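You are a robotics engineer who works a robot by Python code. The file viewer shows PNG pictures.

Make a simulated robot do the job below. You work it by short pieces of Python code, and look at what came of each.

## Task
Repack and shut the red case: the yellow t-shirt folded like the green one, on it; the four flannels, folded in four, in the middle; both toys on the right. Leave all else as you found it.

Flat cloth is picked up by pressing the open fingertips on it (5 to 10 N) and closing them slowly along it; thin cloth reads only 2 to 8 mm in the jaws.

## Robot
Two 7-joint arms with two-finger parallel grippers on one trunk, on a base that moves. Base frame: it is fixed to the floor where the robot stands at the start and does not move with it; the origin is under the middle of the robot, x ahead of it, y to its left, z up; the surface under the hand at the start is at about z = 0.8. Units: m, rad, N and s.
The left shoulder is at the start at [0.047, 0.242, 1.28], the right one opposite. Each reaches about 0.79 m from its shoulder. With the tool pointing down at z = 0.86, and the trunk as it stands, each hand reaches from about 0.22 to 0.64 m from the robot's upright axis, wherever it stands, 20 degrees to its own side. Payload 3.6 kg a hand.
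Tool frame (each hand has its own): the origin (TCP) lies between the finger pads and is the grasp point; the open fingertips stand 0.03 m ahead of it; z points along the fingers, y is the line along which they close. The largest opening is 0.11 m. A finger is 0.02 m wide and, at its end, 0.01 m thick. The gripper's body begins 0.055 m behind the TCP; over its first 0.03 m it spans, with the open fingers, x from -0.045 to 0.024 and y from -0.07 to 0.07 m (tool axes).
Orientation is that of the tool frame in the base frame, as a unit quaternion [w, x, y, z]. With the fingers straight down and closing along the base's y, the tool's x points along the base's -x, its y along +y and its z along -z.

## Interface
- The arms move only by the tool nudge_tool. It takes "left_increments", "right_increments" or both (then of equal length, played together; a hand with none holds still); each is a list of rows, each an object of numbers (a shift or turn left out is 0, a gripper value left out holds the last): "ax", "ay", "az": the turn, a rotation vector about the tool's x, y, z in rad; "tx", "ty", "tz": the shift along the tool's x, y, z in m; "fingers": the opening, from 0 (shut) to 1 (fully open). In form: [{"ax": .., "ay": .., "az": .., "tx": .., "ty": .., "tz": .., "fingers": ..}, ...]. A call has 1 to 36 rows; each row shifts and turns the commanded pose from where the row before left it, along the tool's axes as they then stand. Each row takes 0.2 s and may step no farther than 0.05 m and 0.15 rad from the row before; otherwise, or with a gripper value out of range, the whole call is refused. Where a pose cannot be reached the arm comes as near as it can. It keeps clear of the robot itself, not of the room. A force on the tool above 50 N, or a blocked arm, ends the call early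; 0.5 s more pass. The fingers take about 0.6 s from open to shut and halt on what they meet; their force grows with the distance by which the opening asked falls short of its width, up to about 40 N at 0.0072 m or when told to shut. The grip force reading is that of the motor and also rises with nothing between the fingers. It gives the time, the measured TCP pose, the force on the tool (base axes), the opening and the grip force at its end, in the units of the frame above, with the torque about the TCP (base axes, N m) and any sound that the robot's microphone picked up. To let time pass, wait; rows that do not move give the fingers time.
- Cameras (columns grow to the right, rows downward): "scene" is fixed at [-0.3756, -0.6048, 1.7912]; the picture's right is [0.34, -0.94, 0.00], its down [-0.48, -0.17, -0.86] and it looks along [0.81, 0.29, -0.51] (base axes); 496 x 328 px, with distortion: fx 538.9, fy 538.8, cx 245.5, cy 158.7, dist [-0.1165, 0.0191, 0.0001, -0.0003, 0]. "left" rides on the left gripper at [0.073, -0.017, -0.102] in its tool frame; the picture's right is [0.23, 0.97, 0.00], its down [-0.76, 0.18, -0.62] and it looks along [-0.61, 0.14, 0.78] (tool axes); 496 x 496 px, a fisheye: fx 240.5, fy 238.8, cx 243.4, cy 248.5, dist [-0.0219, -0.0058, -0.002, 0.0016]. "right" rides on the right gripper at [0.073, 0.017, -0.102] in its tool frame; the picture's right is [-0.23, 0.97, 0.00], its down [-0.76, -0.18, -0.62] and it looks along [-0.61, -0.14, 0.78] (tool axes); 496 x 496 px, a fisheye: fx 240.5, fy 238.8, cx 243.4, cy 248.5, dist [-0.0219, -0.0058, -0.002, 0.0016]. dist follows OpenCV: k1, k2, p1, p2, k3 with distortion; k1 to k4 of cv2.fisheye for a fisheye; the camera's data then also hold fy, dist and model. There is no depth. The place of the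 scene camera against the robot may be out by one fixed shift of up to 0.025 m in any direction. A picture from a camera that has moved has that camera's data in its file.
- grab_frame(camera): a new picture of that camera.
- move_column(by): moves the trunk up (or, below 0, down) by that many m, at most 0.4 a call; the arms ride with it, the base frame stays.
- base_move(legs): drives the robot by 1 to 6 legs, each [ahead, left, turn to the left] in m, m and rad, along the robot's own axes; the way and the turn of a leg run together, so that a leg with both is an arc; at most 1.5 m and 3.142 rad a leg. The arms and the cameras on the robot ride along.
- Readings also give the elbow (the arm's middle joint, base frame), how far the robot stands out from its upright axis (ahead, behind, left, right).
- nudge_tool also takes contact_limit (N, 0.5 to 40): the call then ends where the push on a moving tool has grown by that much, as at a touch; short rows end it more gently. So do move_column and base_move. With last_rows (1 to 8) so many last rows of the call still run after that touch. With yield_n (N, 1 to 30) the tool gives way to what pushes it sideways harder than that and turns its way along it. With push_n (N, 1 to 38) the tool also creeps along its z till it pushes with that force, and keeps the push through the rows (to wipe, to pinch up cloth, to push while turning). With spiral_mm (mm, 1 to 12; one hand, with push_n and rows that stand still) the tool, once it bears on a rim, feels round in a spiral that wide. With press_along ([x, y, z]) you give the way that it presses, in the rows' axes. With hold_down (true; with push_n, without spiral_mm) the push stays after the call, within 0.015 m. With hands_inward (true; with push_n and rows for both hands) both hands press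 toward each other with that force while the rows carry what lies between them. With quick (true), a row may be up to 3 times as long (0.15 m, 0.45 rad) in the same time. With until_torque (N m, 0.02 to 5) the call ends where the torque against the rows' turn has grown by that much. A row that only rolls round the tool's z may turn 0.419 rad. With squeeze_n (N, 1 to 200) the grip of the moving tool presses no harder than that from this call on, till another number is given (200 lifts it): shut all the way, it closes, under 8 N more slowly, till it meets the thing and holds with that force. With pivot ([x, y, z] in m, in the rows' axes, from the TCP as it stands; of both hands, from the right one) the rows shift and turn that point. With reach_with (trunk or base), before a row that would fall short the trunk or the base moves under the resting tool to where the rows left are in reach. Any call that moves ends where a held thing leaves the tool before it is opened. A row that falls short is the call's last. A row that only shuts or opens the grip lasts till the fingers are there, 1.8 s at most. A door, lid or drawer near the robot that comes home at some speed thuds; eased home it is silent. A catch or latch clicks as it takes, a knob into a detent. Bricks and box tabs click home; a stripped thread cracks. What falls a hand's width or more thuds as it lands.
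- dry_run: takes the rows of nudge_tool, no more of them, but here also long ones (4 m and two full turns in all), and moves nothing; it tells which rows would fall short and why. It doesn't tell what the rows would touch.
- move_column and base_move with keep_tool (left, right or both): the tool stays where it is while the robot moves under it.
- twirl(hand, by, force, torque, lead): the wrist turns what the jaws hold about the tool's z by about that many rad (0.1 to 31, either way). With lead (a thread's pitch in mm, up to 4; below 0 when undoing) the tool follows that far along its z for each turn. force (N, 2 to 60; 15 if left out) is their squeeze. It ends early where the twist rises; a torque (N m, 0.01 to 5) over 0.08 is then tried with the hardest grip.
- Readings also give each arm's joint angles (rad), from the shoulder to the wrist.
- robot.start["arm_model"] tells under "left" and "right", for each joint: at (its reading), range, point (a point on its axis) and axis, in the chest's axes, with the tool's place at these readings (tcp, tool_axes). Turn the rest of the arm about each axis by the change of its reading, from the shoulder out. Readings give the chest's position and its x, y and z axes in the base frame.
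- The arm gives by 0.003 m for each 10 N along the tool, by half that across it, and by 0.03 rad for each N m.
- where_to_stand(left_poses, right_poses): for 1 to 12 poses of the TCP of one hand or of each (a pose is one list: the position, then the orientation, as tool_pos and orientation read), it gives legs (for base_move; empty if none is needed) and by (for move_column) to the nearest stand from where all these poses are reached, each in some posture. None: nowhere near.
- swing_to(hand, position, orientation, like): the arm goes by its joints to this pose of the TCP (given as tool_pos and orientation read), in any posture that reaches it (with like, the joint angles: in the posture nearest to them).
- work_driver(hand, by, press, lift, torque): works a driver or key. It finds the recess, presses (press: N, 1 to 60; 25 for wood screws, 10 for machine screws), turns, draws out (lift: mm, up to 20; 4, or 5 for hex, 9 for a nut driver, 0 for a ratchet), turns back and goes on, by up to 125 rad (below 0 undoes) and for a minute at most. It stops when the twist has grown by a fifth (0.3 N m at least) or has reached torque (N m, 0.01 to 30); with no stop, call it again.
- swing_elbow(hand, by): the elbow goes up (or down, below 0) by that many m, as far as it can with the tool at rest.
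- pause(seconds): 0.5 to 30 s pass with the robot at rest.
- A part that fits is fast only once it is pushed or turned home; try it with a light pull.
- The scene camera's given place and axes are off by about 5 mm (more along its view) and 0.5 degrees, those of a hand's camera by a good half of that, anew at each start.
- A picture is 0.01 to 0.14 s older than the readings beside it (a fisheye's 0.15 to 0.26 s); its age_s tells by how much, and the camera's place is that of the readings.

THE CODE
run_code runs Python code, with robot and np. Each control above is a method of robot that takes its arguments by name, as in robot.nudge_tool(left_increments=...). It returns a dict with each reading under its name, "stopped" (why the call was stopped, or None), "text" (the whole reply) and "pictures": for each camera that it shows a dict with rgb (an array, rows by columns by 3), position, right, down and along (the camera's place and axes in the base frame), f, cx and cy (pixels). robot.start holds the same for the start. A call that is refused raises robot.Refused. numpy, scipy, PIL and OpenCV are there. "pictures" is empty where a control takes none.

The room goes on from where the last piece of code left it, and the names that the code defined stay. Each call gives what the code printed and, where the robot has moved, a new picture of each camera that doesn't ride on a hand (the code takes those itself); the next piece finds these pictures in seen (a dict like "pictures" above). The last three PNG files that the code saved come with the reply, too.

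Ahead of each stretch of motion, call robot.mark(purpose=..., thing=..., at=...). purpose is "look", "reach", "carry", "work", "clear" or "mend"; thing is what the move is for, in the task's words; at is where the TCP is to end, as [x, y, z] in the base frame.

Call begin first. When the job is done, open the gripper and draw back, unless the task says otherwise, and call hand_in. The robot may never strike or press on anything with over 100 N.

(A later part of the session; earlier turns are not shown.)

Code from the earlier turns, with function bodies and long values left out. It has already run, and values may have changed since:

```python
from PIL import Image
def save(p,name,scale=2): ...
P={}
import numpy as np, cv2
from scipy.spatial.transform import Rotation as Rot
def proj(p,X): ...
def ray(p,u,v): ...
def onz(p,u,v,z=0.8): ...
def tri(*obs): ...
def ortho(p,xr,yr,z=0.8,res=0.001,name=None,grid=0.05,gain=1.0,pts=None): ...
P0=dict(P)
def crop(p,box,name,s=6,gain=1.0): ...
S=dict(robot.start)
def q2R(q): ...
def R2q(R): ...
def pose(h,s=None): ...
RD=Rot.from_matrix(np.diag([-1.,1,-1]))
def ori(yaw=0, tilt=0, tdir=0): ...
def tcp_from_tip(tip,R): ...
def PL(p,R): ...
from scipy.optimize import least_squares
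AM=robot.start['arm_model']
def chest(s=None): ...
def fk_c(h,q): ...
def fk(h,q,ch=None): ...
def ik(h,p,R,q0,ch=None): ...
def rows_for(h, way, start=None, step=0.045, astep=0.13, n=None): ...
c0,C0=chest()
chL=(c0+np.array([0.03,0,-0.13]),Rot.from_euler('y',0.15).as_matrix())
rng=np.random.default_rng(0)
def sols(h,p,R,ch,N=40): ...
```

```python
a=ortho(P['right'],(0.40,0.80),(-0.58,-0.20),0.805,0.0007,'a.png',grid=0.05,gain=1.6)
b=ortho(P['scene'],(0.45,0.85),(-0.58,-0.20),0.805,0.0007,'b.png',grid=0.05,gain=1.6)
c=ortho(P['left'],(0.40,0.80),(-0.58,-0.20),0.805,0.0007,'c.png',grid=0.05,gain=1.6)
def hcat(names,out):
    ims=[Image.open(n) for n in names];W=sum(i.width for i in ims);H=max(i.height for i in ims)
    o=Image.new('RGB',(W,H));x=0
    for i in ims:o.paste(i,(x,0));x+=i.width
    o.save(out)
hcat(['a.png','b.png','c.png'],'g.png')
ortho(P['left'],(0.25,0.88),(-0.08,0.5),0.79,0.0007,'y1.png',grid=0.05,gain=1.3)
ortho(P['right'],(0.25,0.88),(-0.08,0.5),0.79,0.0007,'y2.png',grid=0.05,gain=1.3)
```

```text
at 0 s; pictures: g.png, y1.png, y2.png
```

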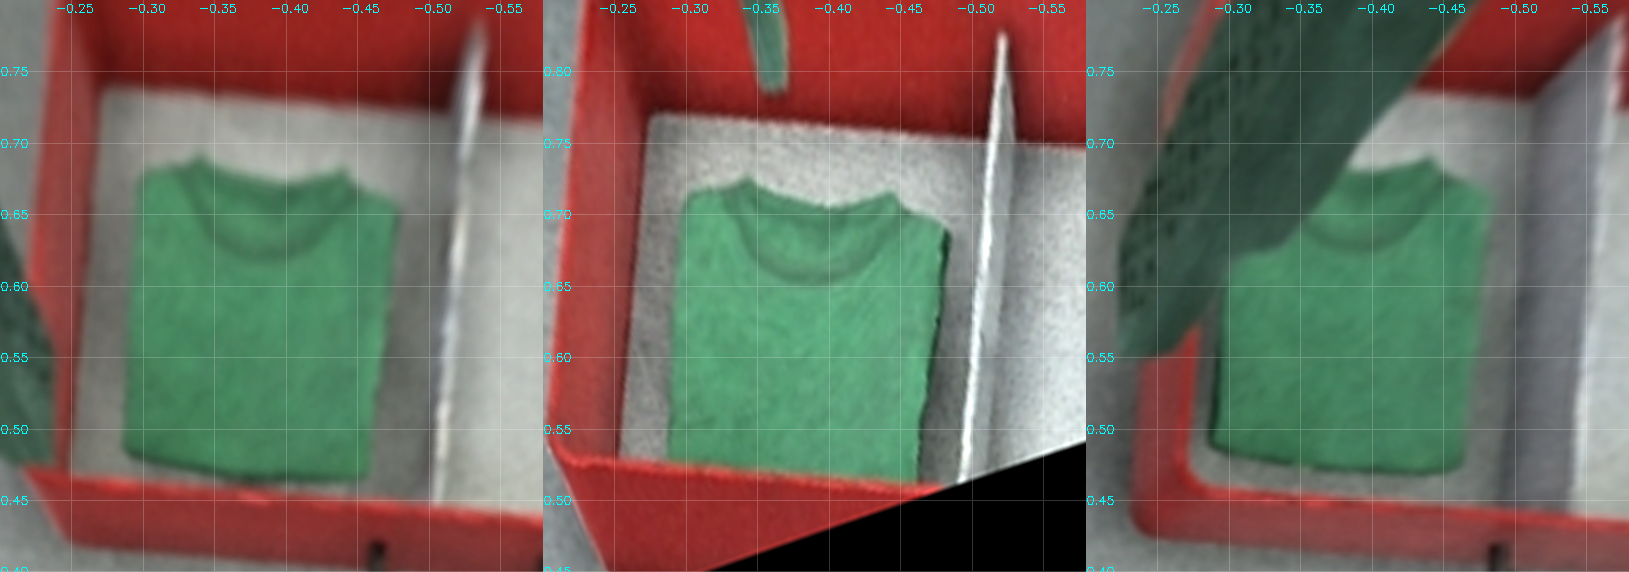

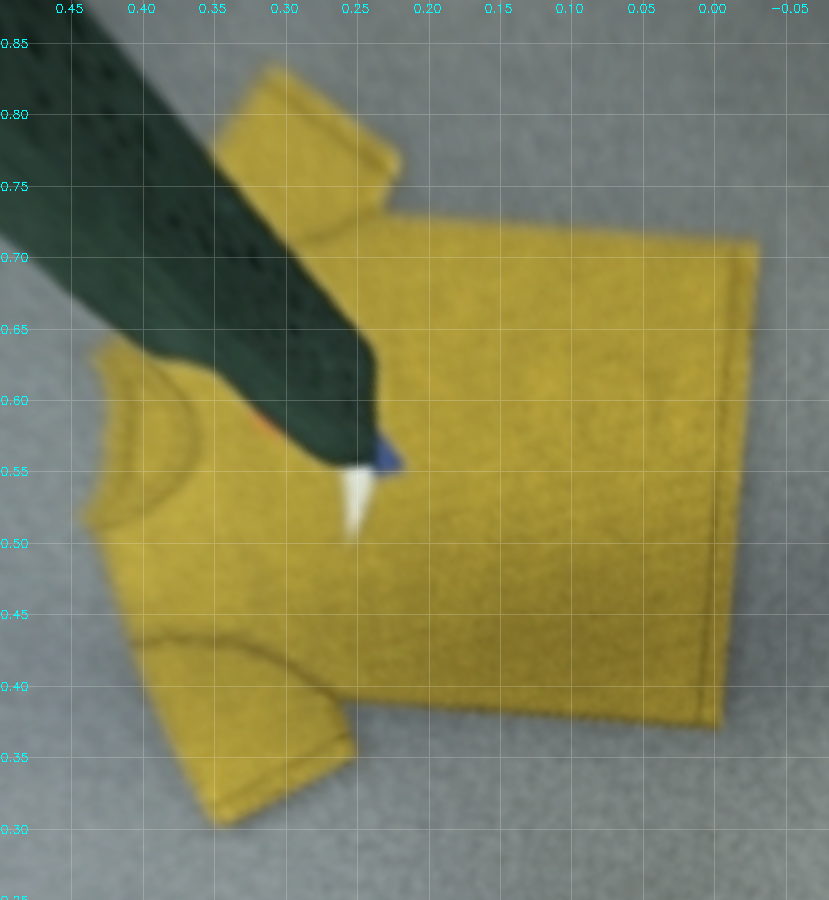

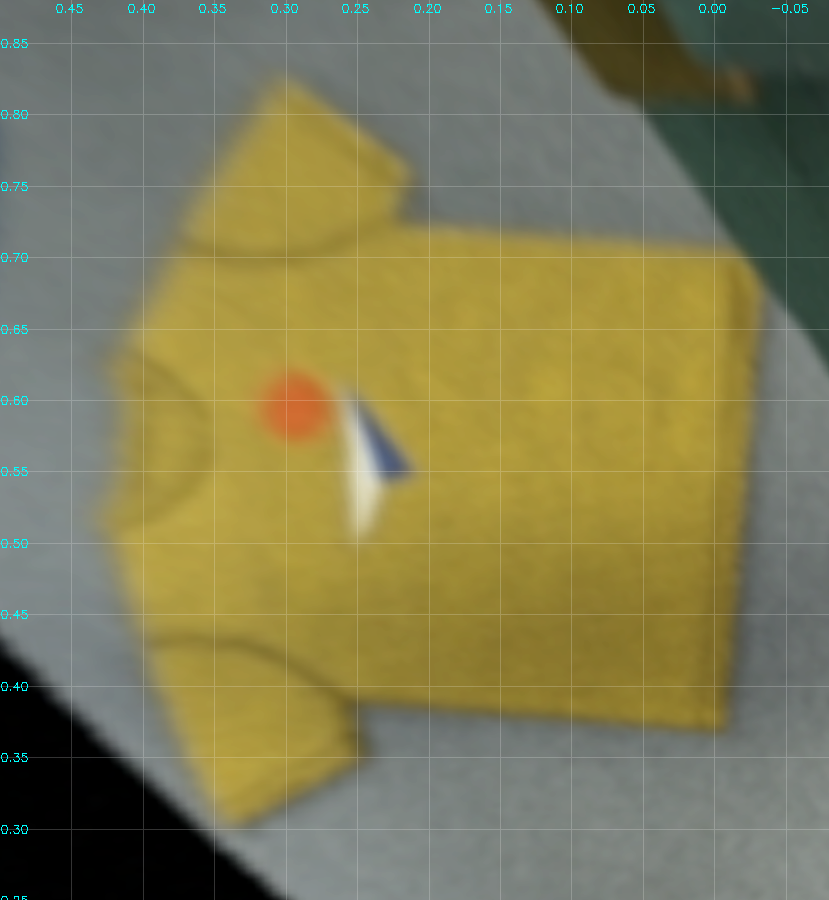

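```python
def upd(r,show=True):
    global S
    S=dict(S);S.update({k:v for k,v in r.items() if k!='pictures'})
    if show:
        print('t',r.get('time_s'),'stopped:',r.get('stopped'))
        for h in ['left','right']:
            print(h,S[h+'_tool_pos'],'F',S[h+'_contact_force'],'gap',S[h+'_finger_gap'],S[h+'_gripper_force'],'q',S[h+'_joint angles'])
        extra=[l for l in r['text'].split('\n') if not any(l.startswith(k) for k in ['time_s','left_','right_','trunk tr','stands','chest','robot x'])]
        if extra: print(extra)
    return r
HIST=[]
def grab(*cams):
    for c in cams:
        r=robot.grab_frame(camera=c);P[c]=r['pictures'][c];HIST.append((c,P[c]))
    return [P[c] for c in cams]
robot.mark(purpose='reach',thing='yellow t-shirt',at=[0.35,-0.045,1.04])
r=upd(robot.move_column(by=-0.2))
print(r['text'])
grab('left','right');P1=dict(P)
save(P['left'],'left.png');save(P['right'],'right.png')
```

```text
t 3.0 stopped: None
left [0.3453, -0.0451, 1.0437] F [0.0, 0.2, -0.1] gap 0.1101 0.1 q [2.379, 0.099, -1.531, 1.885, -1.588, 1.796, -1.92]
right [0.2788, -0.4015, 1.0549] F [0.0, -0.3, 0.0] gap 0.1101 0.0 q [0.838, 2.447, -0.367, 2.334, 2.861, -1.689, 0.768]
['the right hand was carried 0.021 m aside']
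time_s: 3.0
left_tool_pos: [0.3453, -0.0451, 1.0437]
left_orientation: [0.003, -0.004, 1.0, -0.003]
left_contact_force: [0.0, 0.2, -0.1]
left_wrist_torque: [-0.02, 0.01, -0.01]
left_finger_gap: 0.1101
left_gripper_force: 0.1
left_joint angles: [2.379, 0.099, -1.531, 1.885, -1.588, 1.796, -1.92]
left_elbow: [0.379, 0.2441, 1.241]
right_tool_pos: [0.2788, -0.4015, 1.0549]
right_orientation: [-0.027, 0.002, 1.0, -0.007]
right_contact_force: [0.0, -0.3, 0.0]
right_wrist_torque: [0.04, 0.01, 0.0]
right_finger_gap: 0.1101
right_gripper_force: 0.0
right_joint angles: [0.838, 2.447, -0.367, 2.334, 2.861, -1.689, 0.768]
right_elbow: [0.0067, -0.449, 1.2871]
trunk travel left (down, up): [-0.195, 0.568]
robot x, y, heading: [0.0, 0.0018, 0.0]
stands out: [0.45, 0.28, 0.31, 0.52]
chest position: [0.0923, -0.0003, 1.0819]
chest axes: [[0.9664, 0.0, -0.2569], [0.0001, 1.0, 0.0002], [0.2569, -0.0002, 0.9664]]
the right hand was carried 0.021 m aside
at 3 s; pictures: scene, left.png, right.png
```

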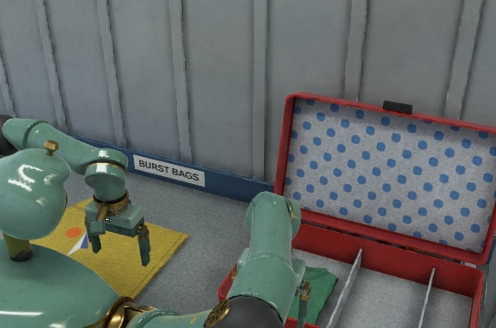

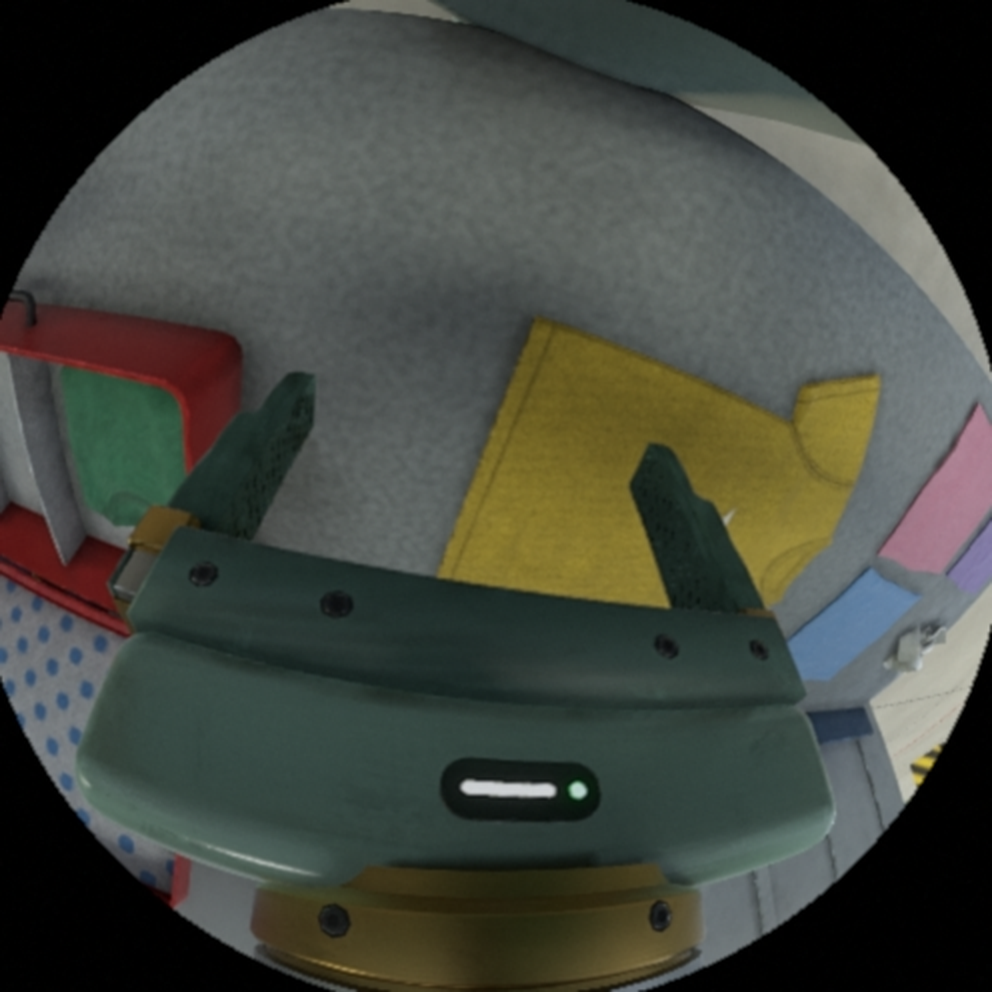

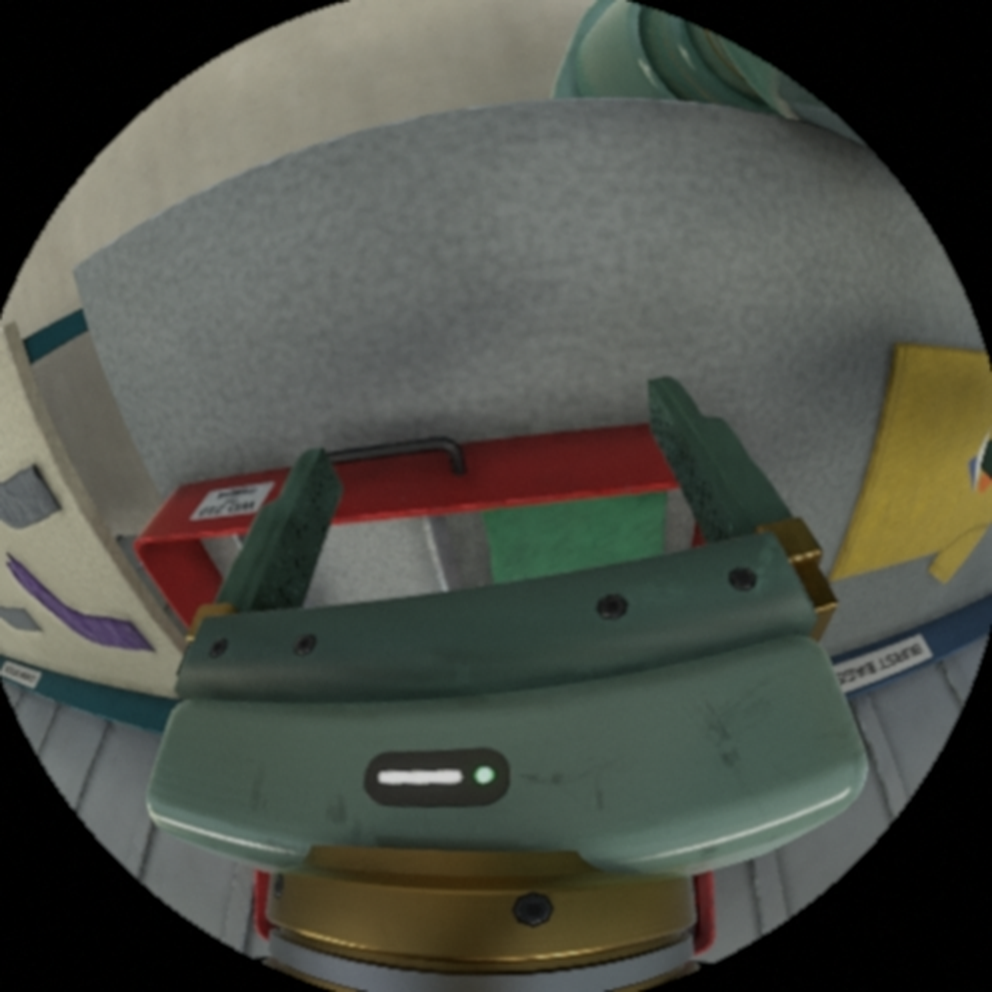

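```python
print('hem near',tri((P0['left'],521/2,269/2),(P0['right'],792/2,289/2),(P1['left'],536/2,317/2),(P1['right'],896/2,345/2)))
print('sleeve tip',tri((P0['left'],787/2,309/2),(P0['right'],941/2,254/2),(P1['left'],880/2,374/2)))
print('hem far',tri((P0['left'],443/2,490/2),(P0['right'],768/2,479/2),(P1['right'],831/2,581/2)))
print('table corner',tri((P0['right'],174/2,236/2),(P1['right'],74/2,272/2)))
print('case front right top',tri((P0['right'],223/2,440/2),(P1['right'],137/2,544/2)))
for z in [0.79,0.80]:
    print(z,[onz(P1['left'],u/2,v/2,z).round(3) for u,v in [(536,317),(880,374)]])
ortho(P1['left'],(0.05,0.88),(-0.3,0.6),0.795,0.001,'y1.png',grid=0.05,gain=1.3)
crop(P1['left'],(150,0,450,120),'a.png',5,1.6)
crop(P1['right'],(250,0,496,120),'b.png',5,1.6)
```

```text
hem near (array([ 0.37065159, -0.00200159,  0.79044775]), [np.float64(0.0009585106557188172), np.float64(0.0015605829189960607), np.float64(0.0012509780365708505), np.float64(0.0011539704659553022)])
sleeve tip (array([0.29956741, 0.34769705, 0.79237633]), [np.float64(0.0008765909237634463), np.float64(0.004690393711971525), np.float64(0.0038407226520830056)])
hem far (array([ 0.69961352, -0.02618346,  0.79735743]), [np.float64(0.0025979428554193844), np.float64(0.004200760258584611), np.float64(0.002450312453315385)])
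table corner (array([ 0.10454169, -0.79104899,  0.79633619]), [np.float64(0.0004873622604654009), np.float64(0.0004873622604655015)])
case front right top (array([ 0.38783453, -0.79274224,  0.88310841]), [np.float64(0.0016321118967003838), np.float64(0.001632111896700528)])
0.79 [array([ 0.37 , -0.002,  0.79 ]), array([0.297, 0.354, 0.79 ])]
0.8 [array([ 0.367, -0.004,  0.8  ]), array([0.296, 0.343, 0.8  ])]
at 3 s; pictures: y1.png, a.png, b.png
```

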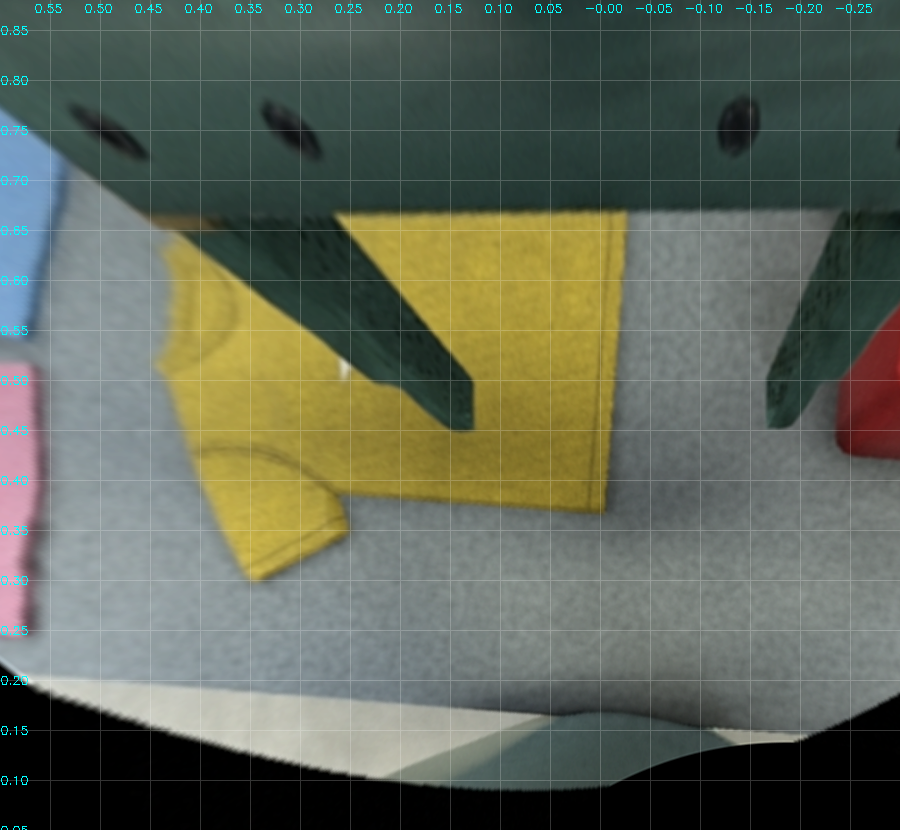

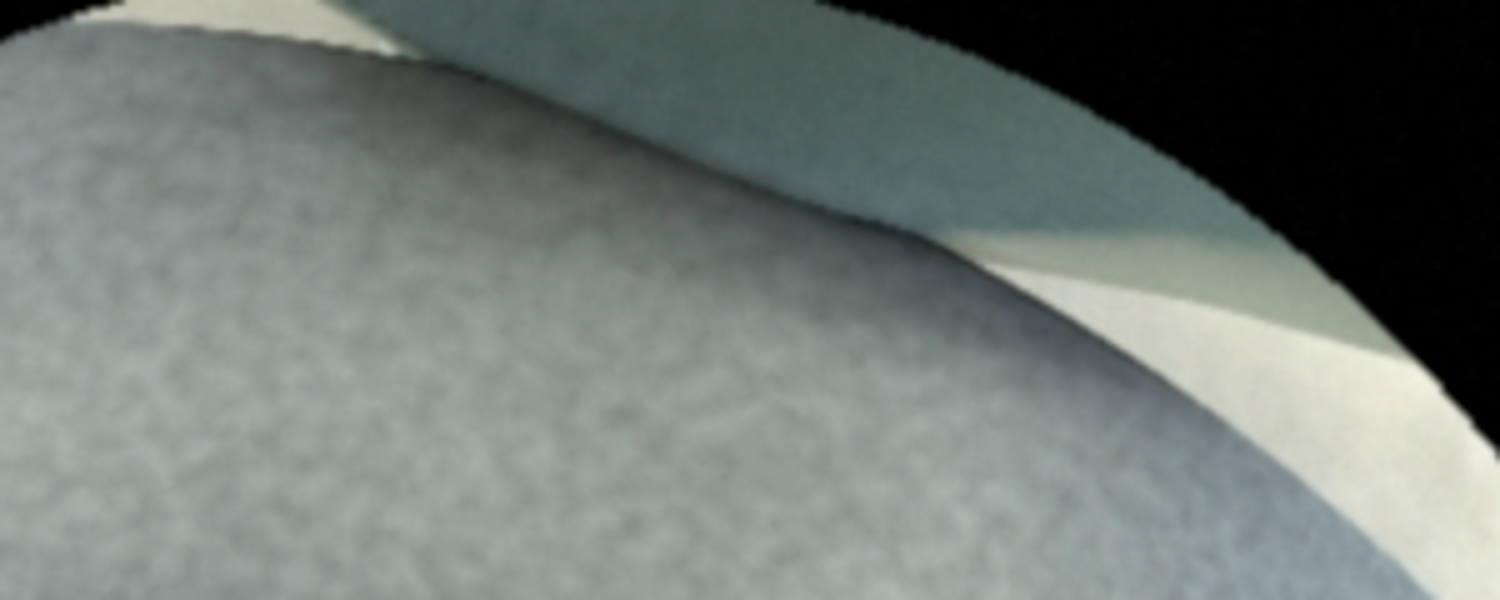

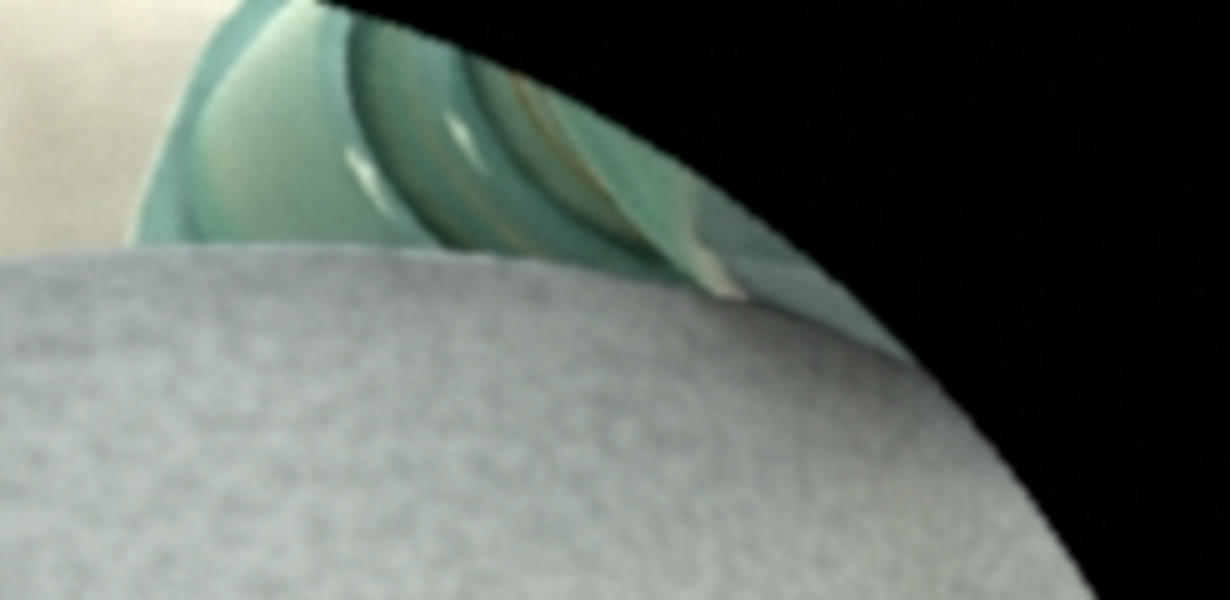

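```python
TH=-0.078
EU=np.array([np.cos(TH),np.sin(TH),0]);EV=np.array([-np.sin(TH),np.cos(TH),0])
def T(u,v,z): return u*EU+v*EV+np.array([0,0,z])
def toT(p): p=np.asarray(p);return np.array([p@EU,p@EV,p[2]])
RT=Rot.from_euler('z',TH)
def oT(yaw=0,tilt=0,tdir=0): return RT*ori(yaw,tilt,tdir)
robot.mark(purpose='reach',thing='yellow t-shirt',at=[0.31,0.15,1.04])
r=upd(robot.base_move(legs=[[-0.05,0.22,TH]]))
print(r['robot x, y, heading'],r['chest position'])
grab('left','right');P2=dict(P)
save(P['left'],'left.png');save(P['right'],'right.png')
```

```text
t 5.2 stopped: None
left [0.3012, 0.153, 1.0428] F [-0.1, 0.2, 0.0] gap 0.1101 0.0 q [2.377, 0.099, -1.531, 1.885, -1.59, 1.796, -1.92]
right [0.2072, -0.1968, 1.0543] F [0.0, 0.0, 0.1] gap 0.1101 0.1 q [0.836, 2.447, -0.367, 2.334, 2.861, -1.689, 0.768]
[-0.0431, 0.2236, -0.078] [0.0524, 0.2173, 1.0819]
at 5 s; pictures: scene, left.png, right.png
```

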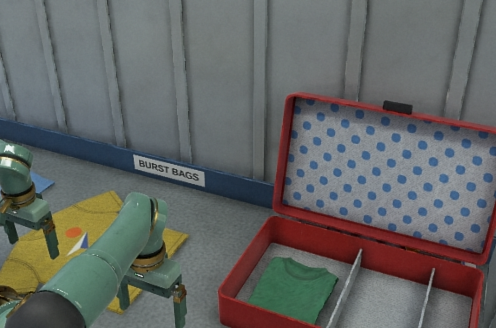

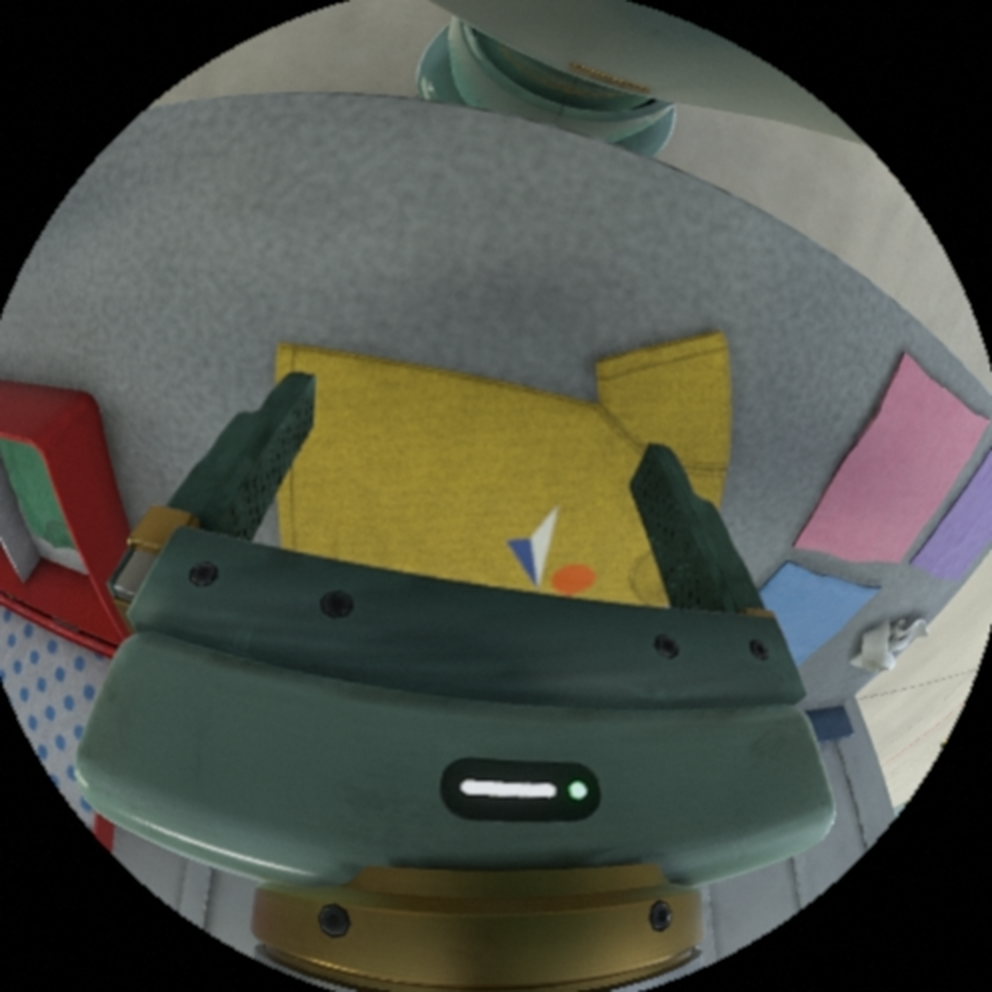

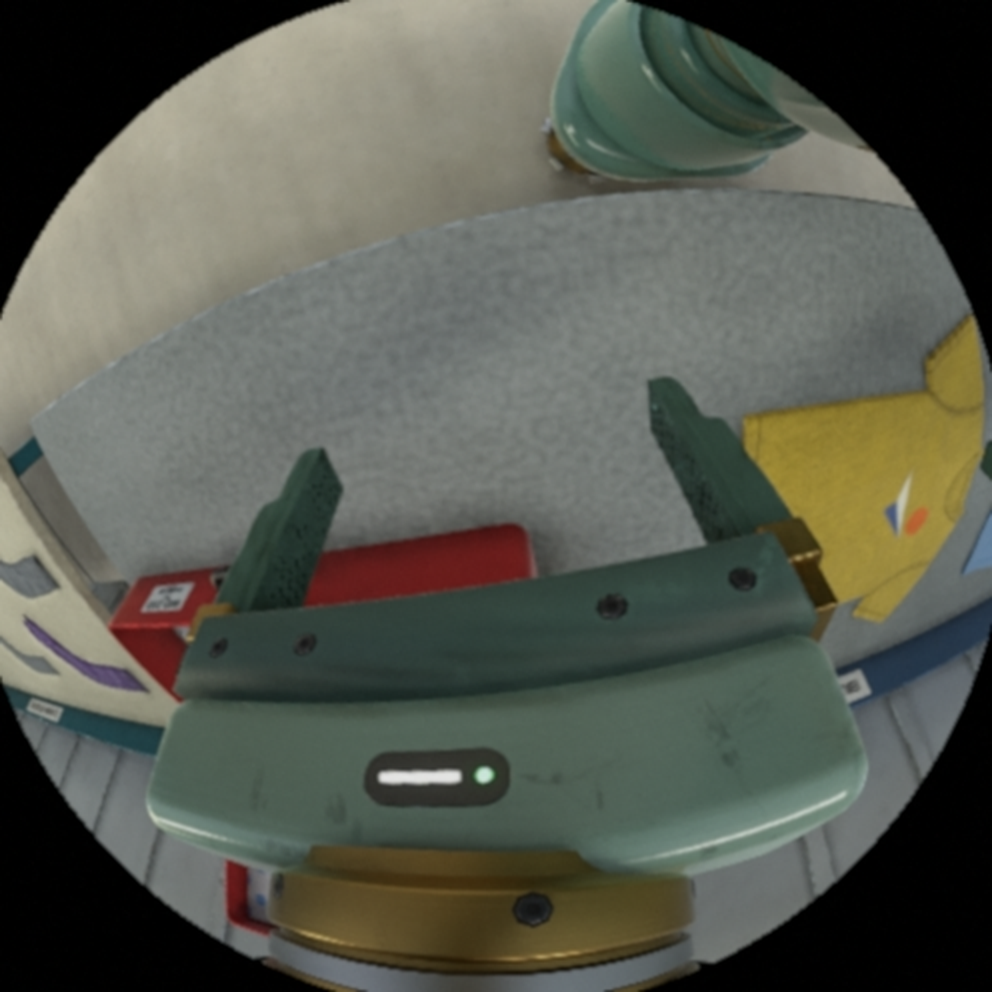

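```python
ZT=0.792
def orthoT(p,ur,vr,z=None,res=0.001,name=None,grid=0.05,gain=1.3,pts=None):
    q=dict(p)
    for k in ['position','right','down','along']: q[k]=toT(p[k])
    return ortho(q,ur,vr,ZT+0.002 if z is None else z,res,name,grid,gain,pts)
def pT(p,u,v,z=None,s=2): return toT(onz(p,u/s,v/s,ZT+0.002 if z is None else z))
print('hem',toT(tri((P0['left'],521/2,269/2),(P1['left'],536/2,317/2),(P1['right'],896/2,345/2),(P2['left'],277/2,344/2),(P2['right'],743/2,414/2))[0]))
print('tip',toT(tri((P0['left'],787/2,309/2),(P1['left'],880/2,374/2),(P2['left'],724/2,331/2))[0]))
print(pT(P2['left'],277,344),pT(P2['right'],743,414),pT(P2['left'],724,331))
orthoT(P2['left'],(0.15,0.8),(-0.1,0.6),name='y1.png')
def sim(h,poses,q0,ch=None,show=True):
    q=np.array(q0,float);out=[]
    for p,R in poses:
        q,e=ik(h,p,R,q,ch);out.append((q,e))
        if show: print(h,toT(p).round(2),q.round(2),'err %.3f'%e,'elbow',toT(fk(h,q,ch)[2][3]).round(2))
    return out
qn=[1.6,0.76,-1.86,2.0,1.76,-1.5,0.2]
for h,yaw,u0,v,dz in [('left',-90,0.295,0.362,0.092),('right',90,0.39,0.04,0)]:
    ps=[]
    for u,z,t in [(u0,0.0,0),(u0,0.1,10),(0.33,0.25,20),(0.33,0.39+dz,30),(0.45,0.27+dz,20),(0.63,0.05+dz,0),(0.55,0,20)]:
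        R=oT(yaw,t,0);ps.append((tcp_from_tip(T(u,v,ZT+z),R),R))
    sim(h,ps,qn)
```

```text
hem [0.36838927 0.02353266 0.79555279]
tip [0.27062889 0.36441721 0.80117433]
[0.37293975 0.0196118  0.794     ] [0.36605602 0.0204623  0.794     ] [0.27329785 0.36958417 0.794     ]
left [0.3  0.36 0.82] [ 1.86  0.71 -1.88  2.41  1.86 -1.63  0.64] err 0.000 elbow [0.31 0.64 1.08]
left [0.29 0.36 0.92] [ 2.18  0.69 -1.76  2.51  2.13 -1.71  0.75] err 0.011 elbow [0.3  0.64 1.16]
left [0.32 0.36 1.07] [ 2.55  0.74 -1.58  2.36  2.53 -1.87  0.64] err 0.000 elbow [0.24 0.65 1.24]
left [0.32 0.36 1.3 ] [ 2.97  0.62 -1.57  1.8   2.86 -2.18  0.43] err 0.027 elbow [0.17 0.62 1.32]
left [0.44 0.36 1.18] [ 2.6   0.58 -1.63  1.7   2.65 -2.09  0.28] err 0.000 elbow [0.25 0.61 1.27]
left [0.63 0.36 0.96] [ 2.    0.12 -1.7   0.62  2.43 -2.02 -0.41] err 0.000 elbow [0.36 0.47 1.13]
left [0.54 0.36 0.82] [ 1.73  0.58 -1.68  1.7   1.58 -1.52  0.09] err 0.000 elbow [0.33 0.61 1.05]
right [0.39 0.04 0.82] [ 1.84  0.8  -1.8   2.11  1.95 -1.64  0.24] err 0.000 elbow [ 0.29 -0.23  1.07]
right [0.38 0.04 0.92] [ 2.09  0.86 -1.74  2.28  2.08 -1.75  0.38] err 0.000 elbow [ 0.27 -0.24  1.13]
right [0.32 0.04 1.07] [ 2.58  0.89 -1.62  2.41  2.55 -1.9   0.55] err 0.000 elbow [ 0.21 -0.25  1.23]
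right [0.32 0.04 1.21] [ 2.89  0.82 -1.56  2.12  2.82 -2.12  0.5 ] err 0.000 elbow [ 0.17 -0.23  1.28]
right [0.44 0.04 1.09] [ 2.42  0.78 -1.63  1.98  2.41 -1.95  0.27] err 0.000 elbow [ 0.26 -0.22  1.21]
right [0.63 0.04 0.87] [ 1.84  0.26 -1.67  0.76  2.22 -1.83 -0.5 ] err 0.000 elbow [ 0.36 -0.07  1.08]
right [0.54 0.04 0.82] [ 1.7   0.68 -1.65  1.74  1.57 -1.52  0.01] err 0.000 elbow [ 0.31 -0.2   1.04]
at 5 s; pictures: y1.png
```

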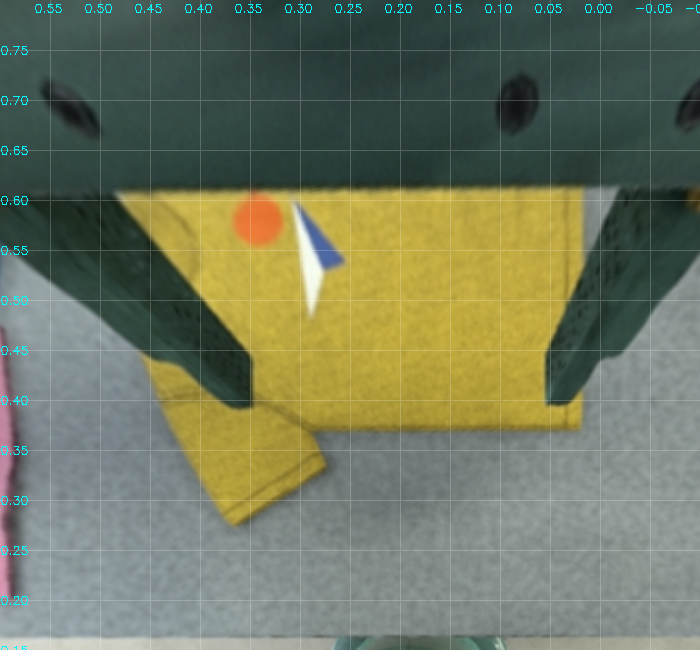

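```python
def hoverq(h,p,R,q0=qn):
    q,e=ik(h,p,R,np.array(q0,float));return q,e
RL=oT(-90);RR=oT(90)
pL=tcp_from_tip(T(0.305,0.358,ZT+0.08),oT(-90,-0,0));pR=tcp_from_tip(T(0.39,0.036,ZT+0.08),RR)
qL,e=hoverq('left',pL,RL,[2.0,0.7,-1.8,2.4,1.9,-1.65,0.7]);print(qL.round(2),e)
qR,e=hoverq('right',pR,RR,[2.0,0.8,-1.8,2.2,2.0,-1.7,0.3]);print(qR.round(2),e)
print(robot.dry_run(right_increments=rows_for('right',[(pR,RR,0.4)]))['text'])
robot.mark(purpose='reach',thing='yellow t-shirt',at=pL.tolist())
r=upd(robot.swing_to(hand='left',position=pL.tolist(),orientation=R2q(RL),like=qL.tolist()))
robot.mark(purpose='reach',thing='yellow t-shirt',at=pR.tolist())
r=upd(robot.swing_to(hand='right',position=pR.tolist(),orientation=R2q(RR),like=qR.tolist()))
grab('left','right');P3=dict(P)
save(P['left'],'left.png');save(P['right'],'right.png')
```

```text
[ 2.08  0.71 -1.77  2.4   2.19 -1.69  0.61] 8.27313412882974e-06
[ 2.06  0.83 -1.79  2.14  2.21 -1.74  0.25] 6.141371936041225e-06
every row is in reach
t 9.7 stopped: None
left [0.332, 0.3337, 0.9012] F [0.0, -0.1, 0.1] gap 0.1101 0.1 q [2.089, 0.712, -1.78, 2.407, 2.18, -1.679, 0.599]
right [0.2076, -0.1968, 1.0539] F [0.2, -0.1, 0.2] gap 0.1101 0.0 q [0.833, 2.443, -0.368, 2.335, 2.855, -1.684, 0.768]
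t 12.9 stopped: None
left [0.3321, 0.3334, 0.9015] F [0.0, -0.1, 0.0] gap 0.1101 0.0 q [2.096, 0.71, -1.777, 2.407, 2.187, -1.679, 0.599]
right [0.3921, 0.0051, 0.9012] F [-0.1, -0.1, 0.0] gap 0.1101 0.1 q [2.056, 0.826, -1.78, 2.135, 2.218, -1.754, 0.255]
at 13 s; pictures: scene, left.png, right.png
```

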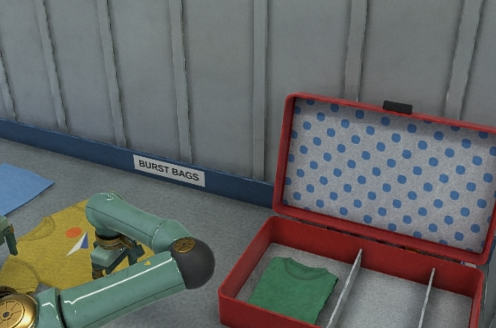

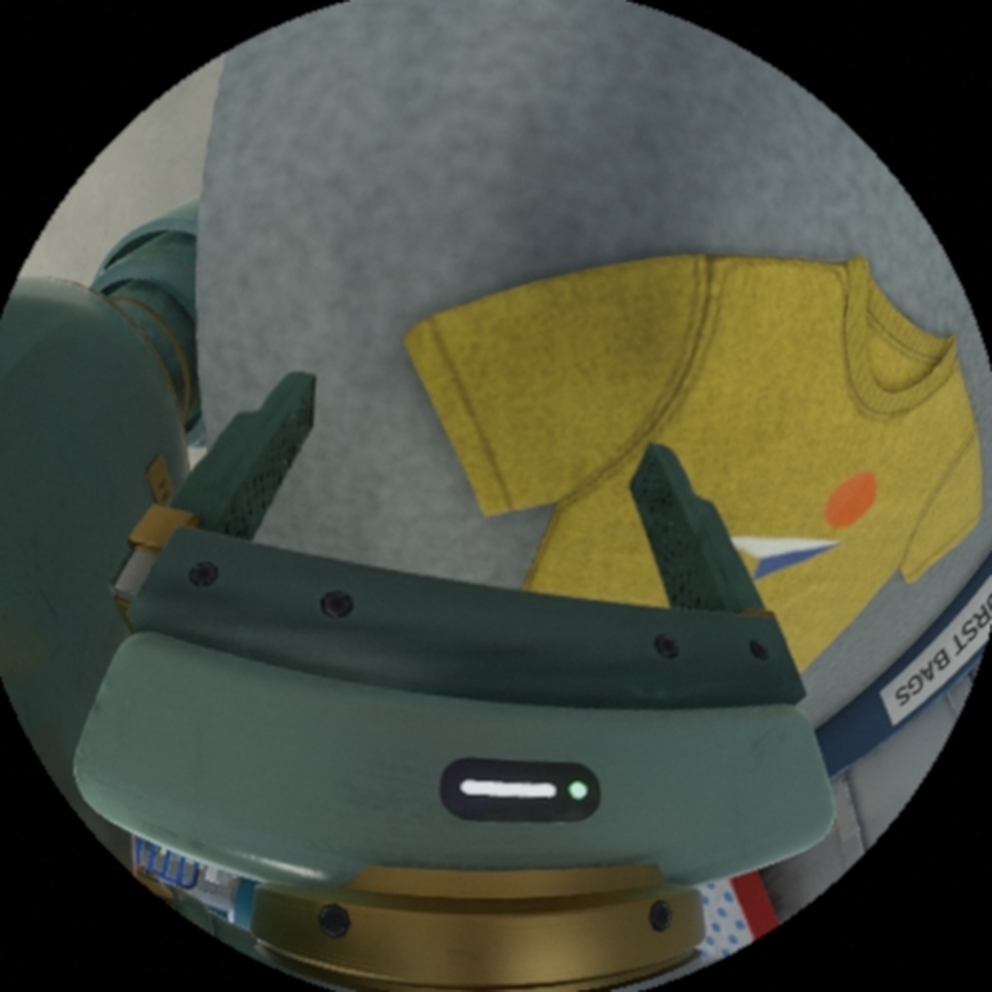

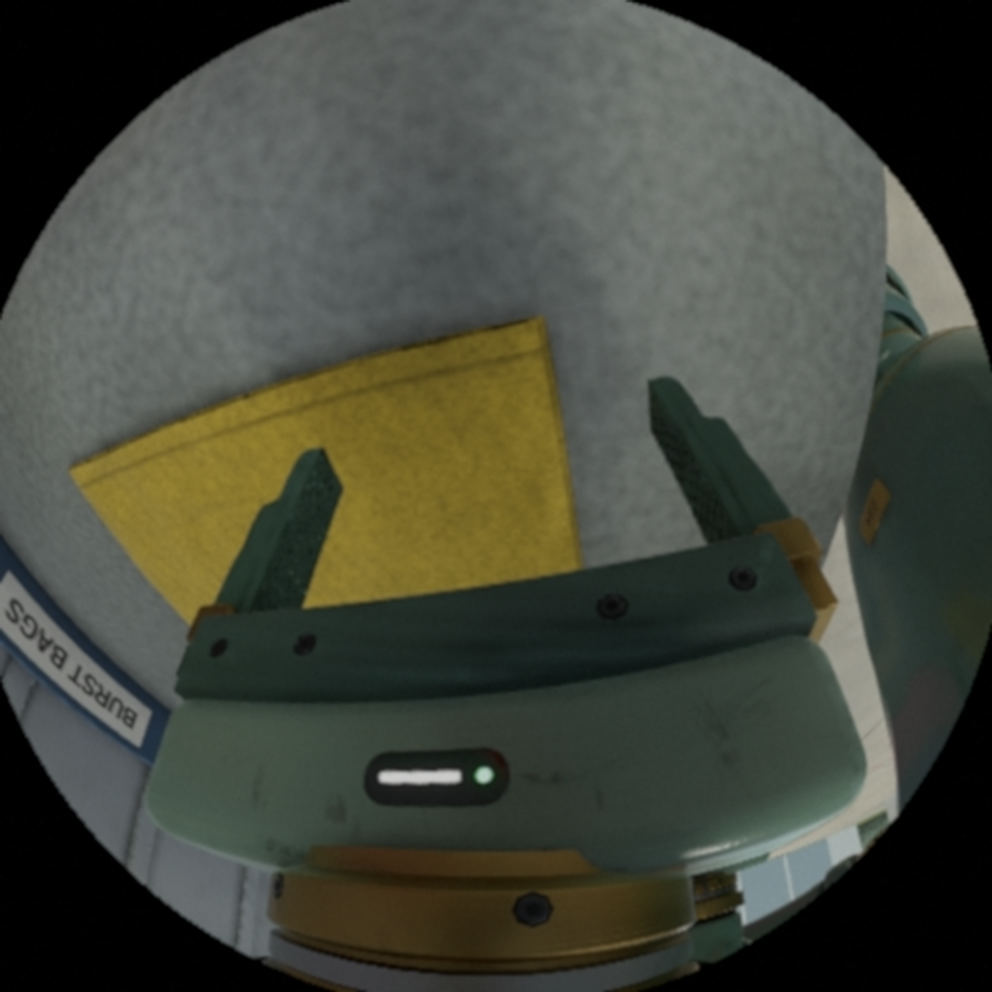

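```python
print('tip',toT(tri((P3['left'],404/2,337/2),(P2['left'],724/2,331/2),(P0['left'],787/2,309/2))[0]),pT(P3['left'],404,337))
print('cuff low',toT(tri((P3['left'],485/2,516/2),(P2['left'],596/2,362/2))[0]),pT(P3['left'],485,516))
print('hem',toT(tri((P3['right'],544/2,316/2),(P2['right'],743/2,414/2),(P1['right'],896/2,345/2))[0]),pT(P3['right'],544,316),pT(P3['right'],69,469))
orthoT(P3['left'],(0.2,0.85),(0.2,0.55),res=0.0008,name='a.png')
orthoT(P3['right'],(0.2,0.85),(-0.05,0.25),res=0.0008,name='b.png')
hcat(['a.png','b.png'],'g.png')
crop(P3['left'],(390,110,496,240),'a.png',8,1.5)
crop(P3['right'],(200,130,320,230),'b.png',8,1.5)
hcat(['a.png','b.png'],'h.png')
import os
os.remove('a.png');os.remove('b.png')
```

```text
tip [0.27056588 0.35920292 0.80951752] [0.2683246  0.35327828 0.794     ]
cuff low [0.32675712 0.26916868 0.81052062] [0.32814113 0.25584324 0.794     ]
hem [0.36562262 0.02406923 0.79515278] [0.36291522 0.02911751 0.794     ] [0.70491718 0.02975794 0.794     ]
at 13 s; pictures: g.png, h.png
```

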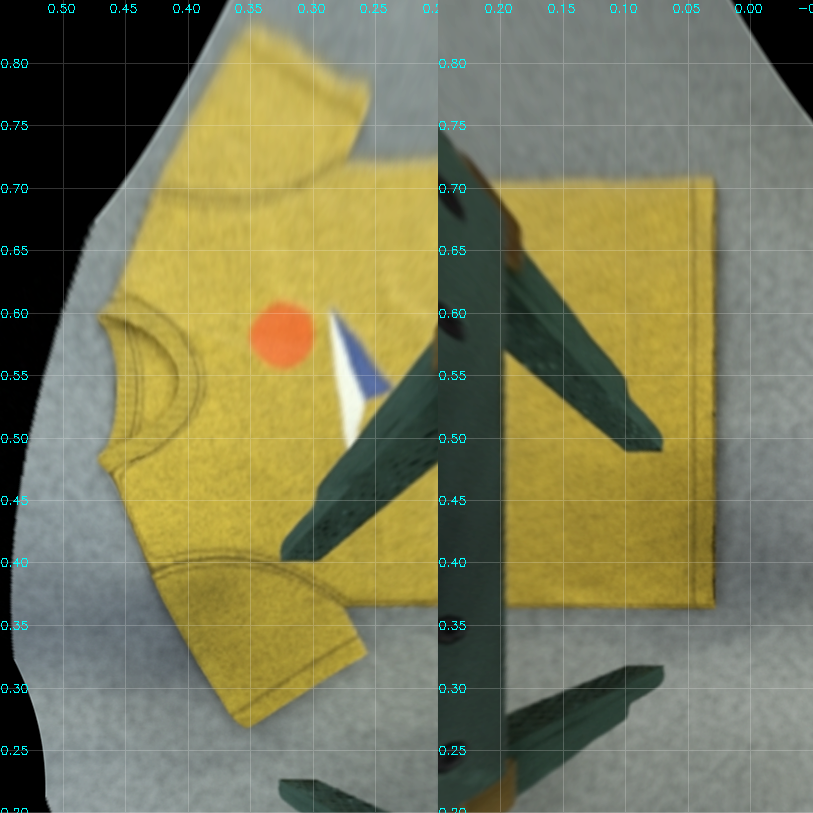

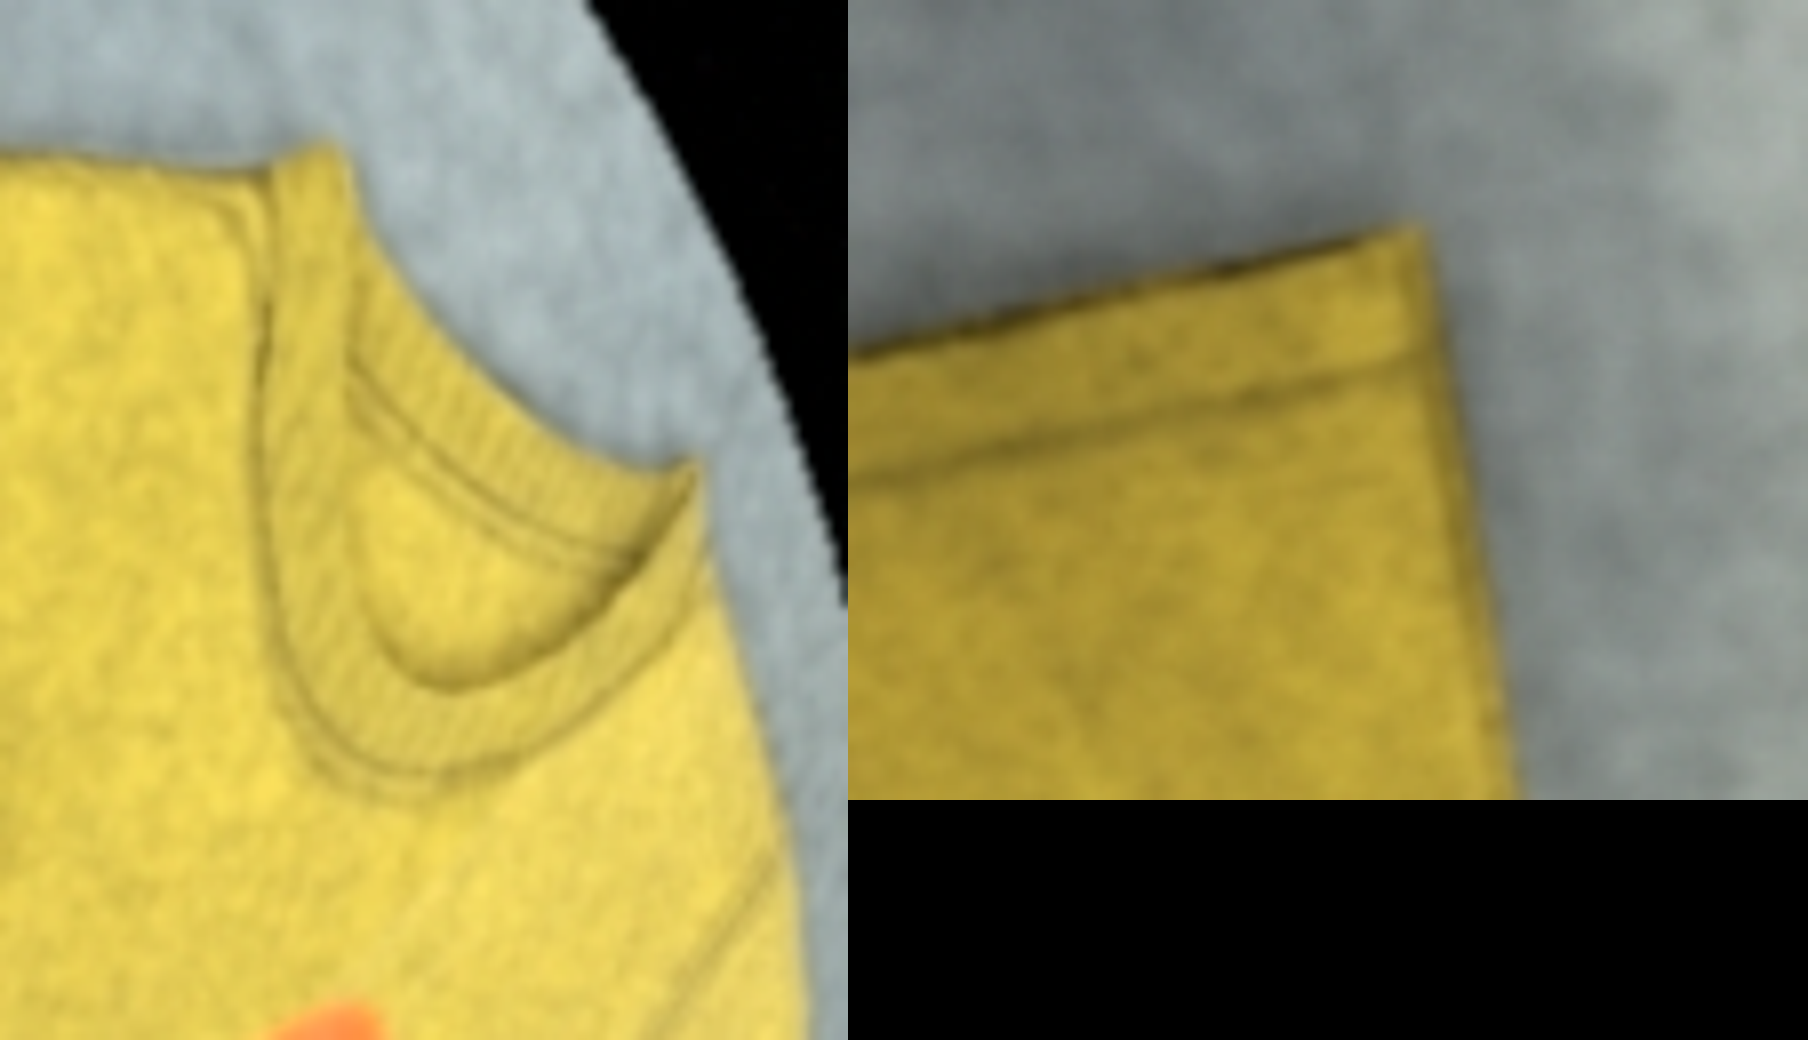

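```python
def overlay(p,pts,box,s=8,gain=1.8):
    im=np.clip(p['rgb'].astype(float)*gain,0,255).astype(np.uint8)[box[1]:box[3],box[0]:box[2]]
    im=cv2.resize(im,None,fx=s,fy=s,interpolation=cv2.INTER_CUBIC)
    for u,v in proj(p,np.array(pts)):
        cv2.circle(im,(int((u-box[0]+0.5)*s),int((v-box[1]+0.5)*s)),3,(255,0,0),-1)
    return im
def tippts(h,g=None):
    p,R=pose(h);g=(S[h+'_finger_gap'] if g is None else g)/2
    return [p+R.apply([x,sg*(g+y),0.03]) for sg in (-1,1) for x in (-0.01,0.01) for y in (0,0.01)]
a=overlay(P3['left'],tippts('left'),(120,170,370,270),6);b=overlay(P3['right'],tippts('right'),(120,170,370,270),6)
Image.fromarray(np.vstack([a,b])).save('a.png')
```

```text
at 13 s; pictures: a.png
```

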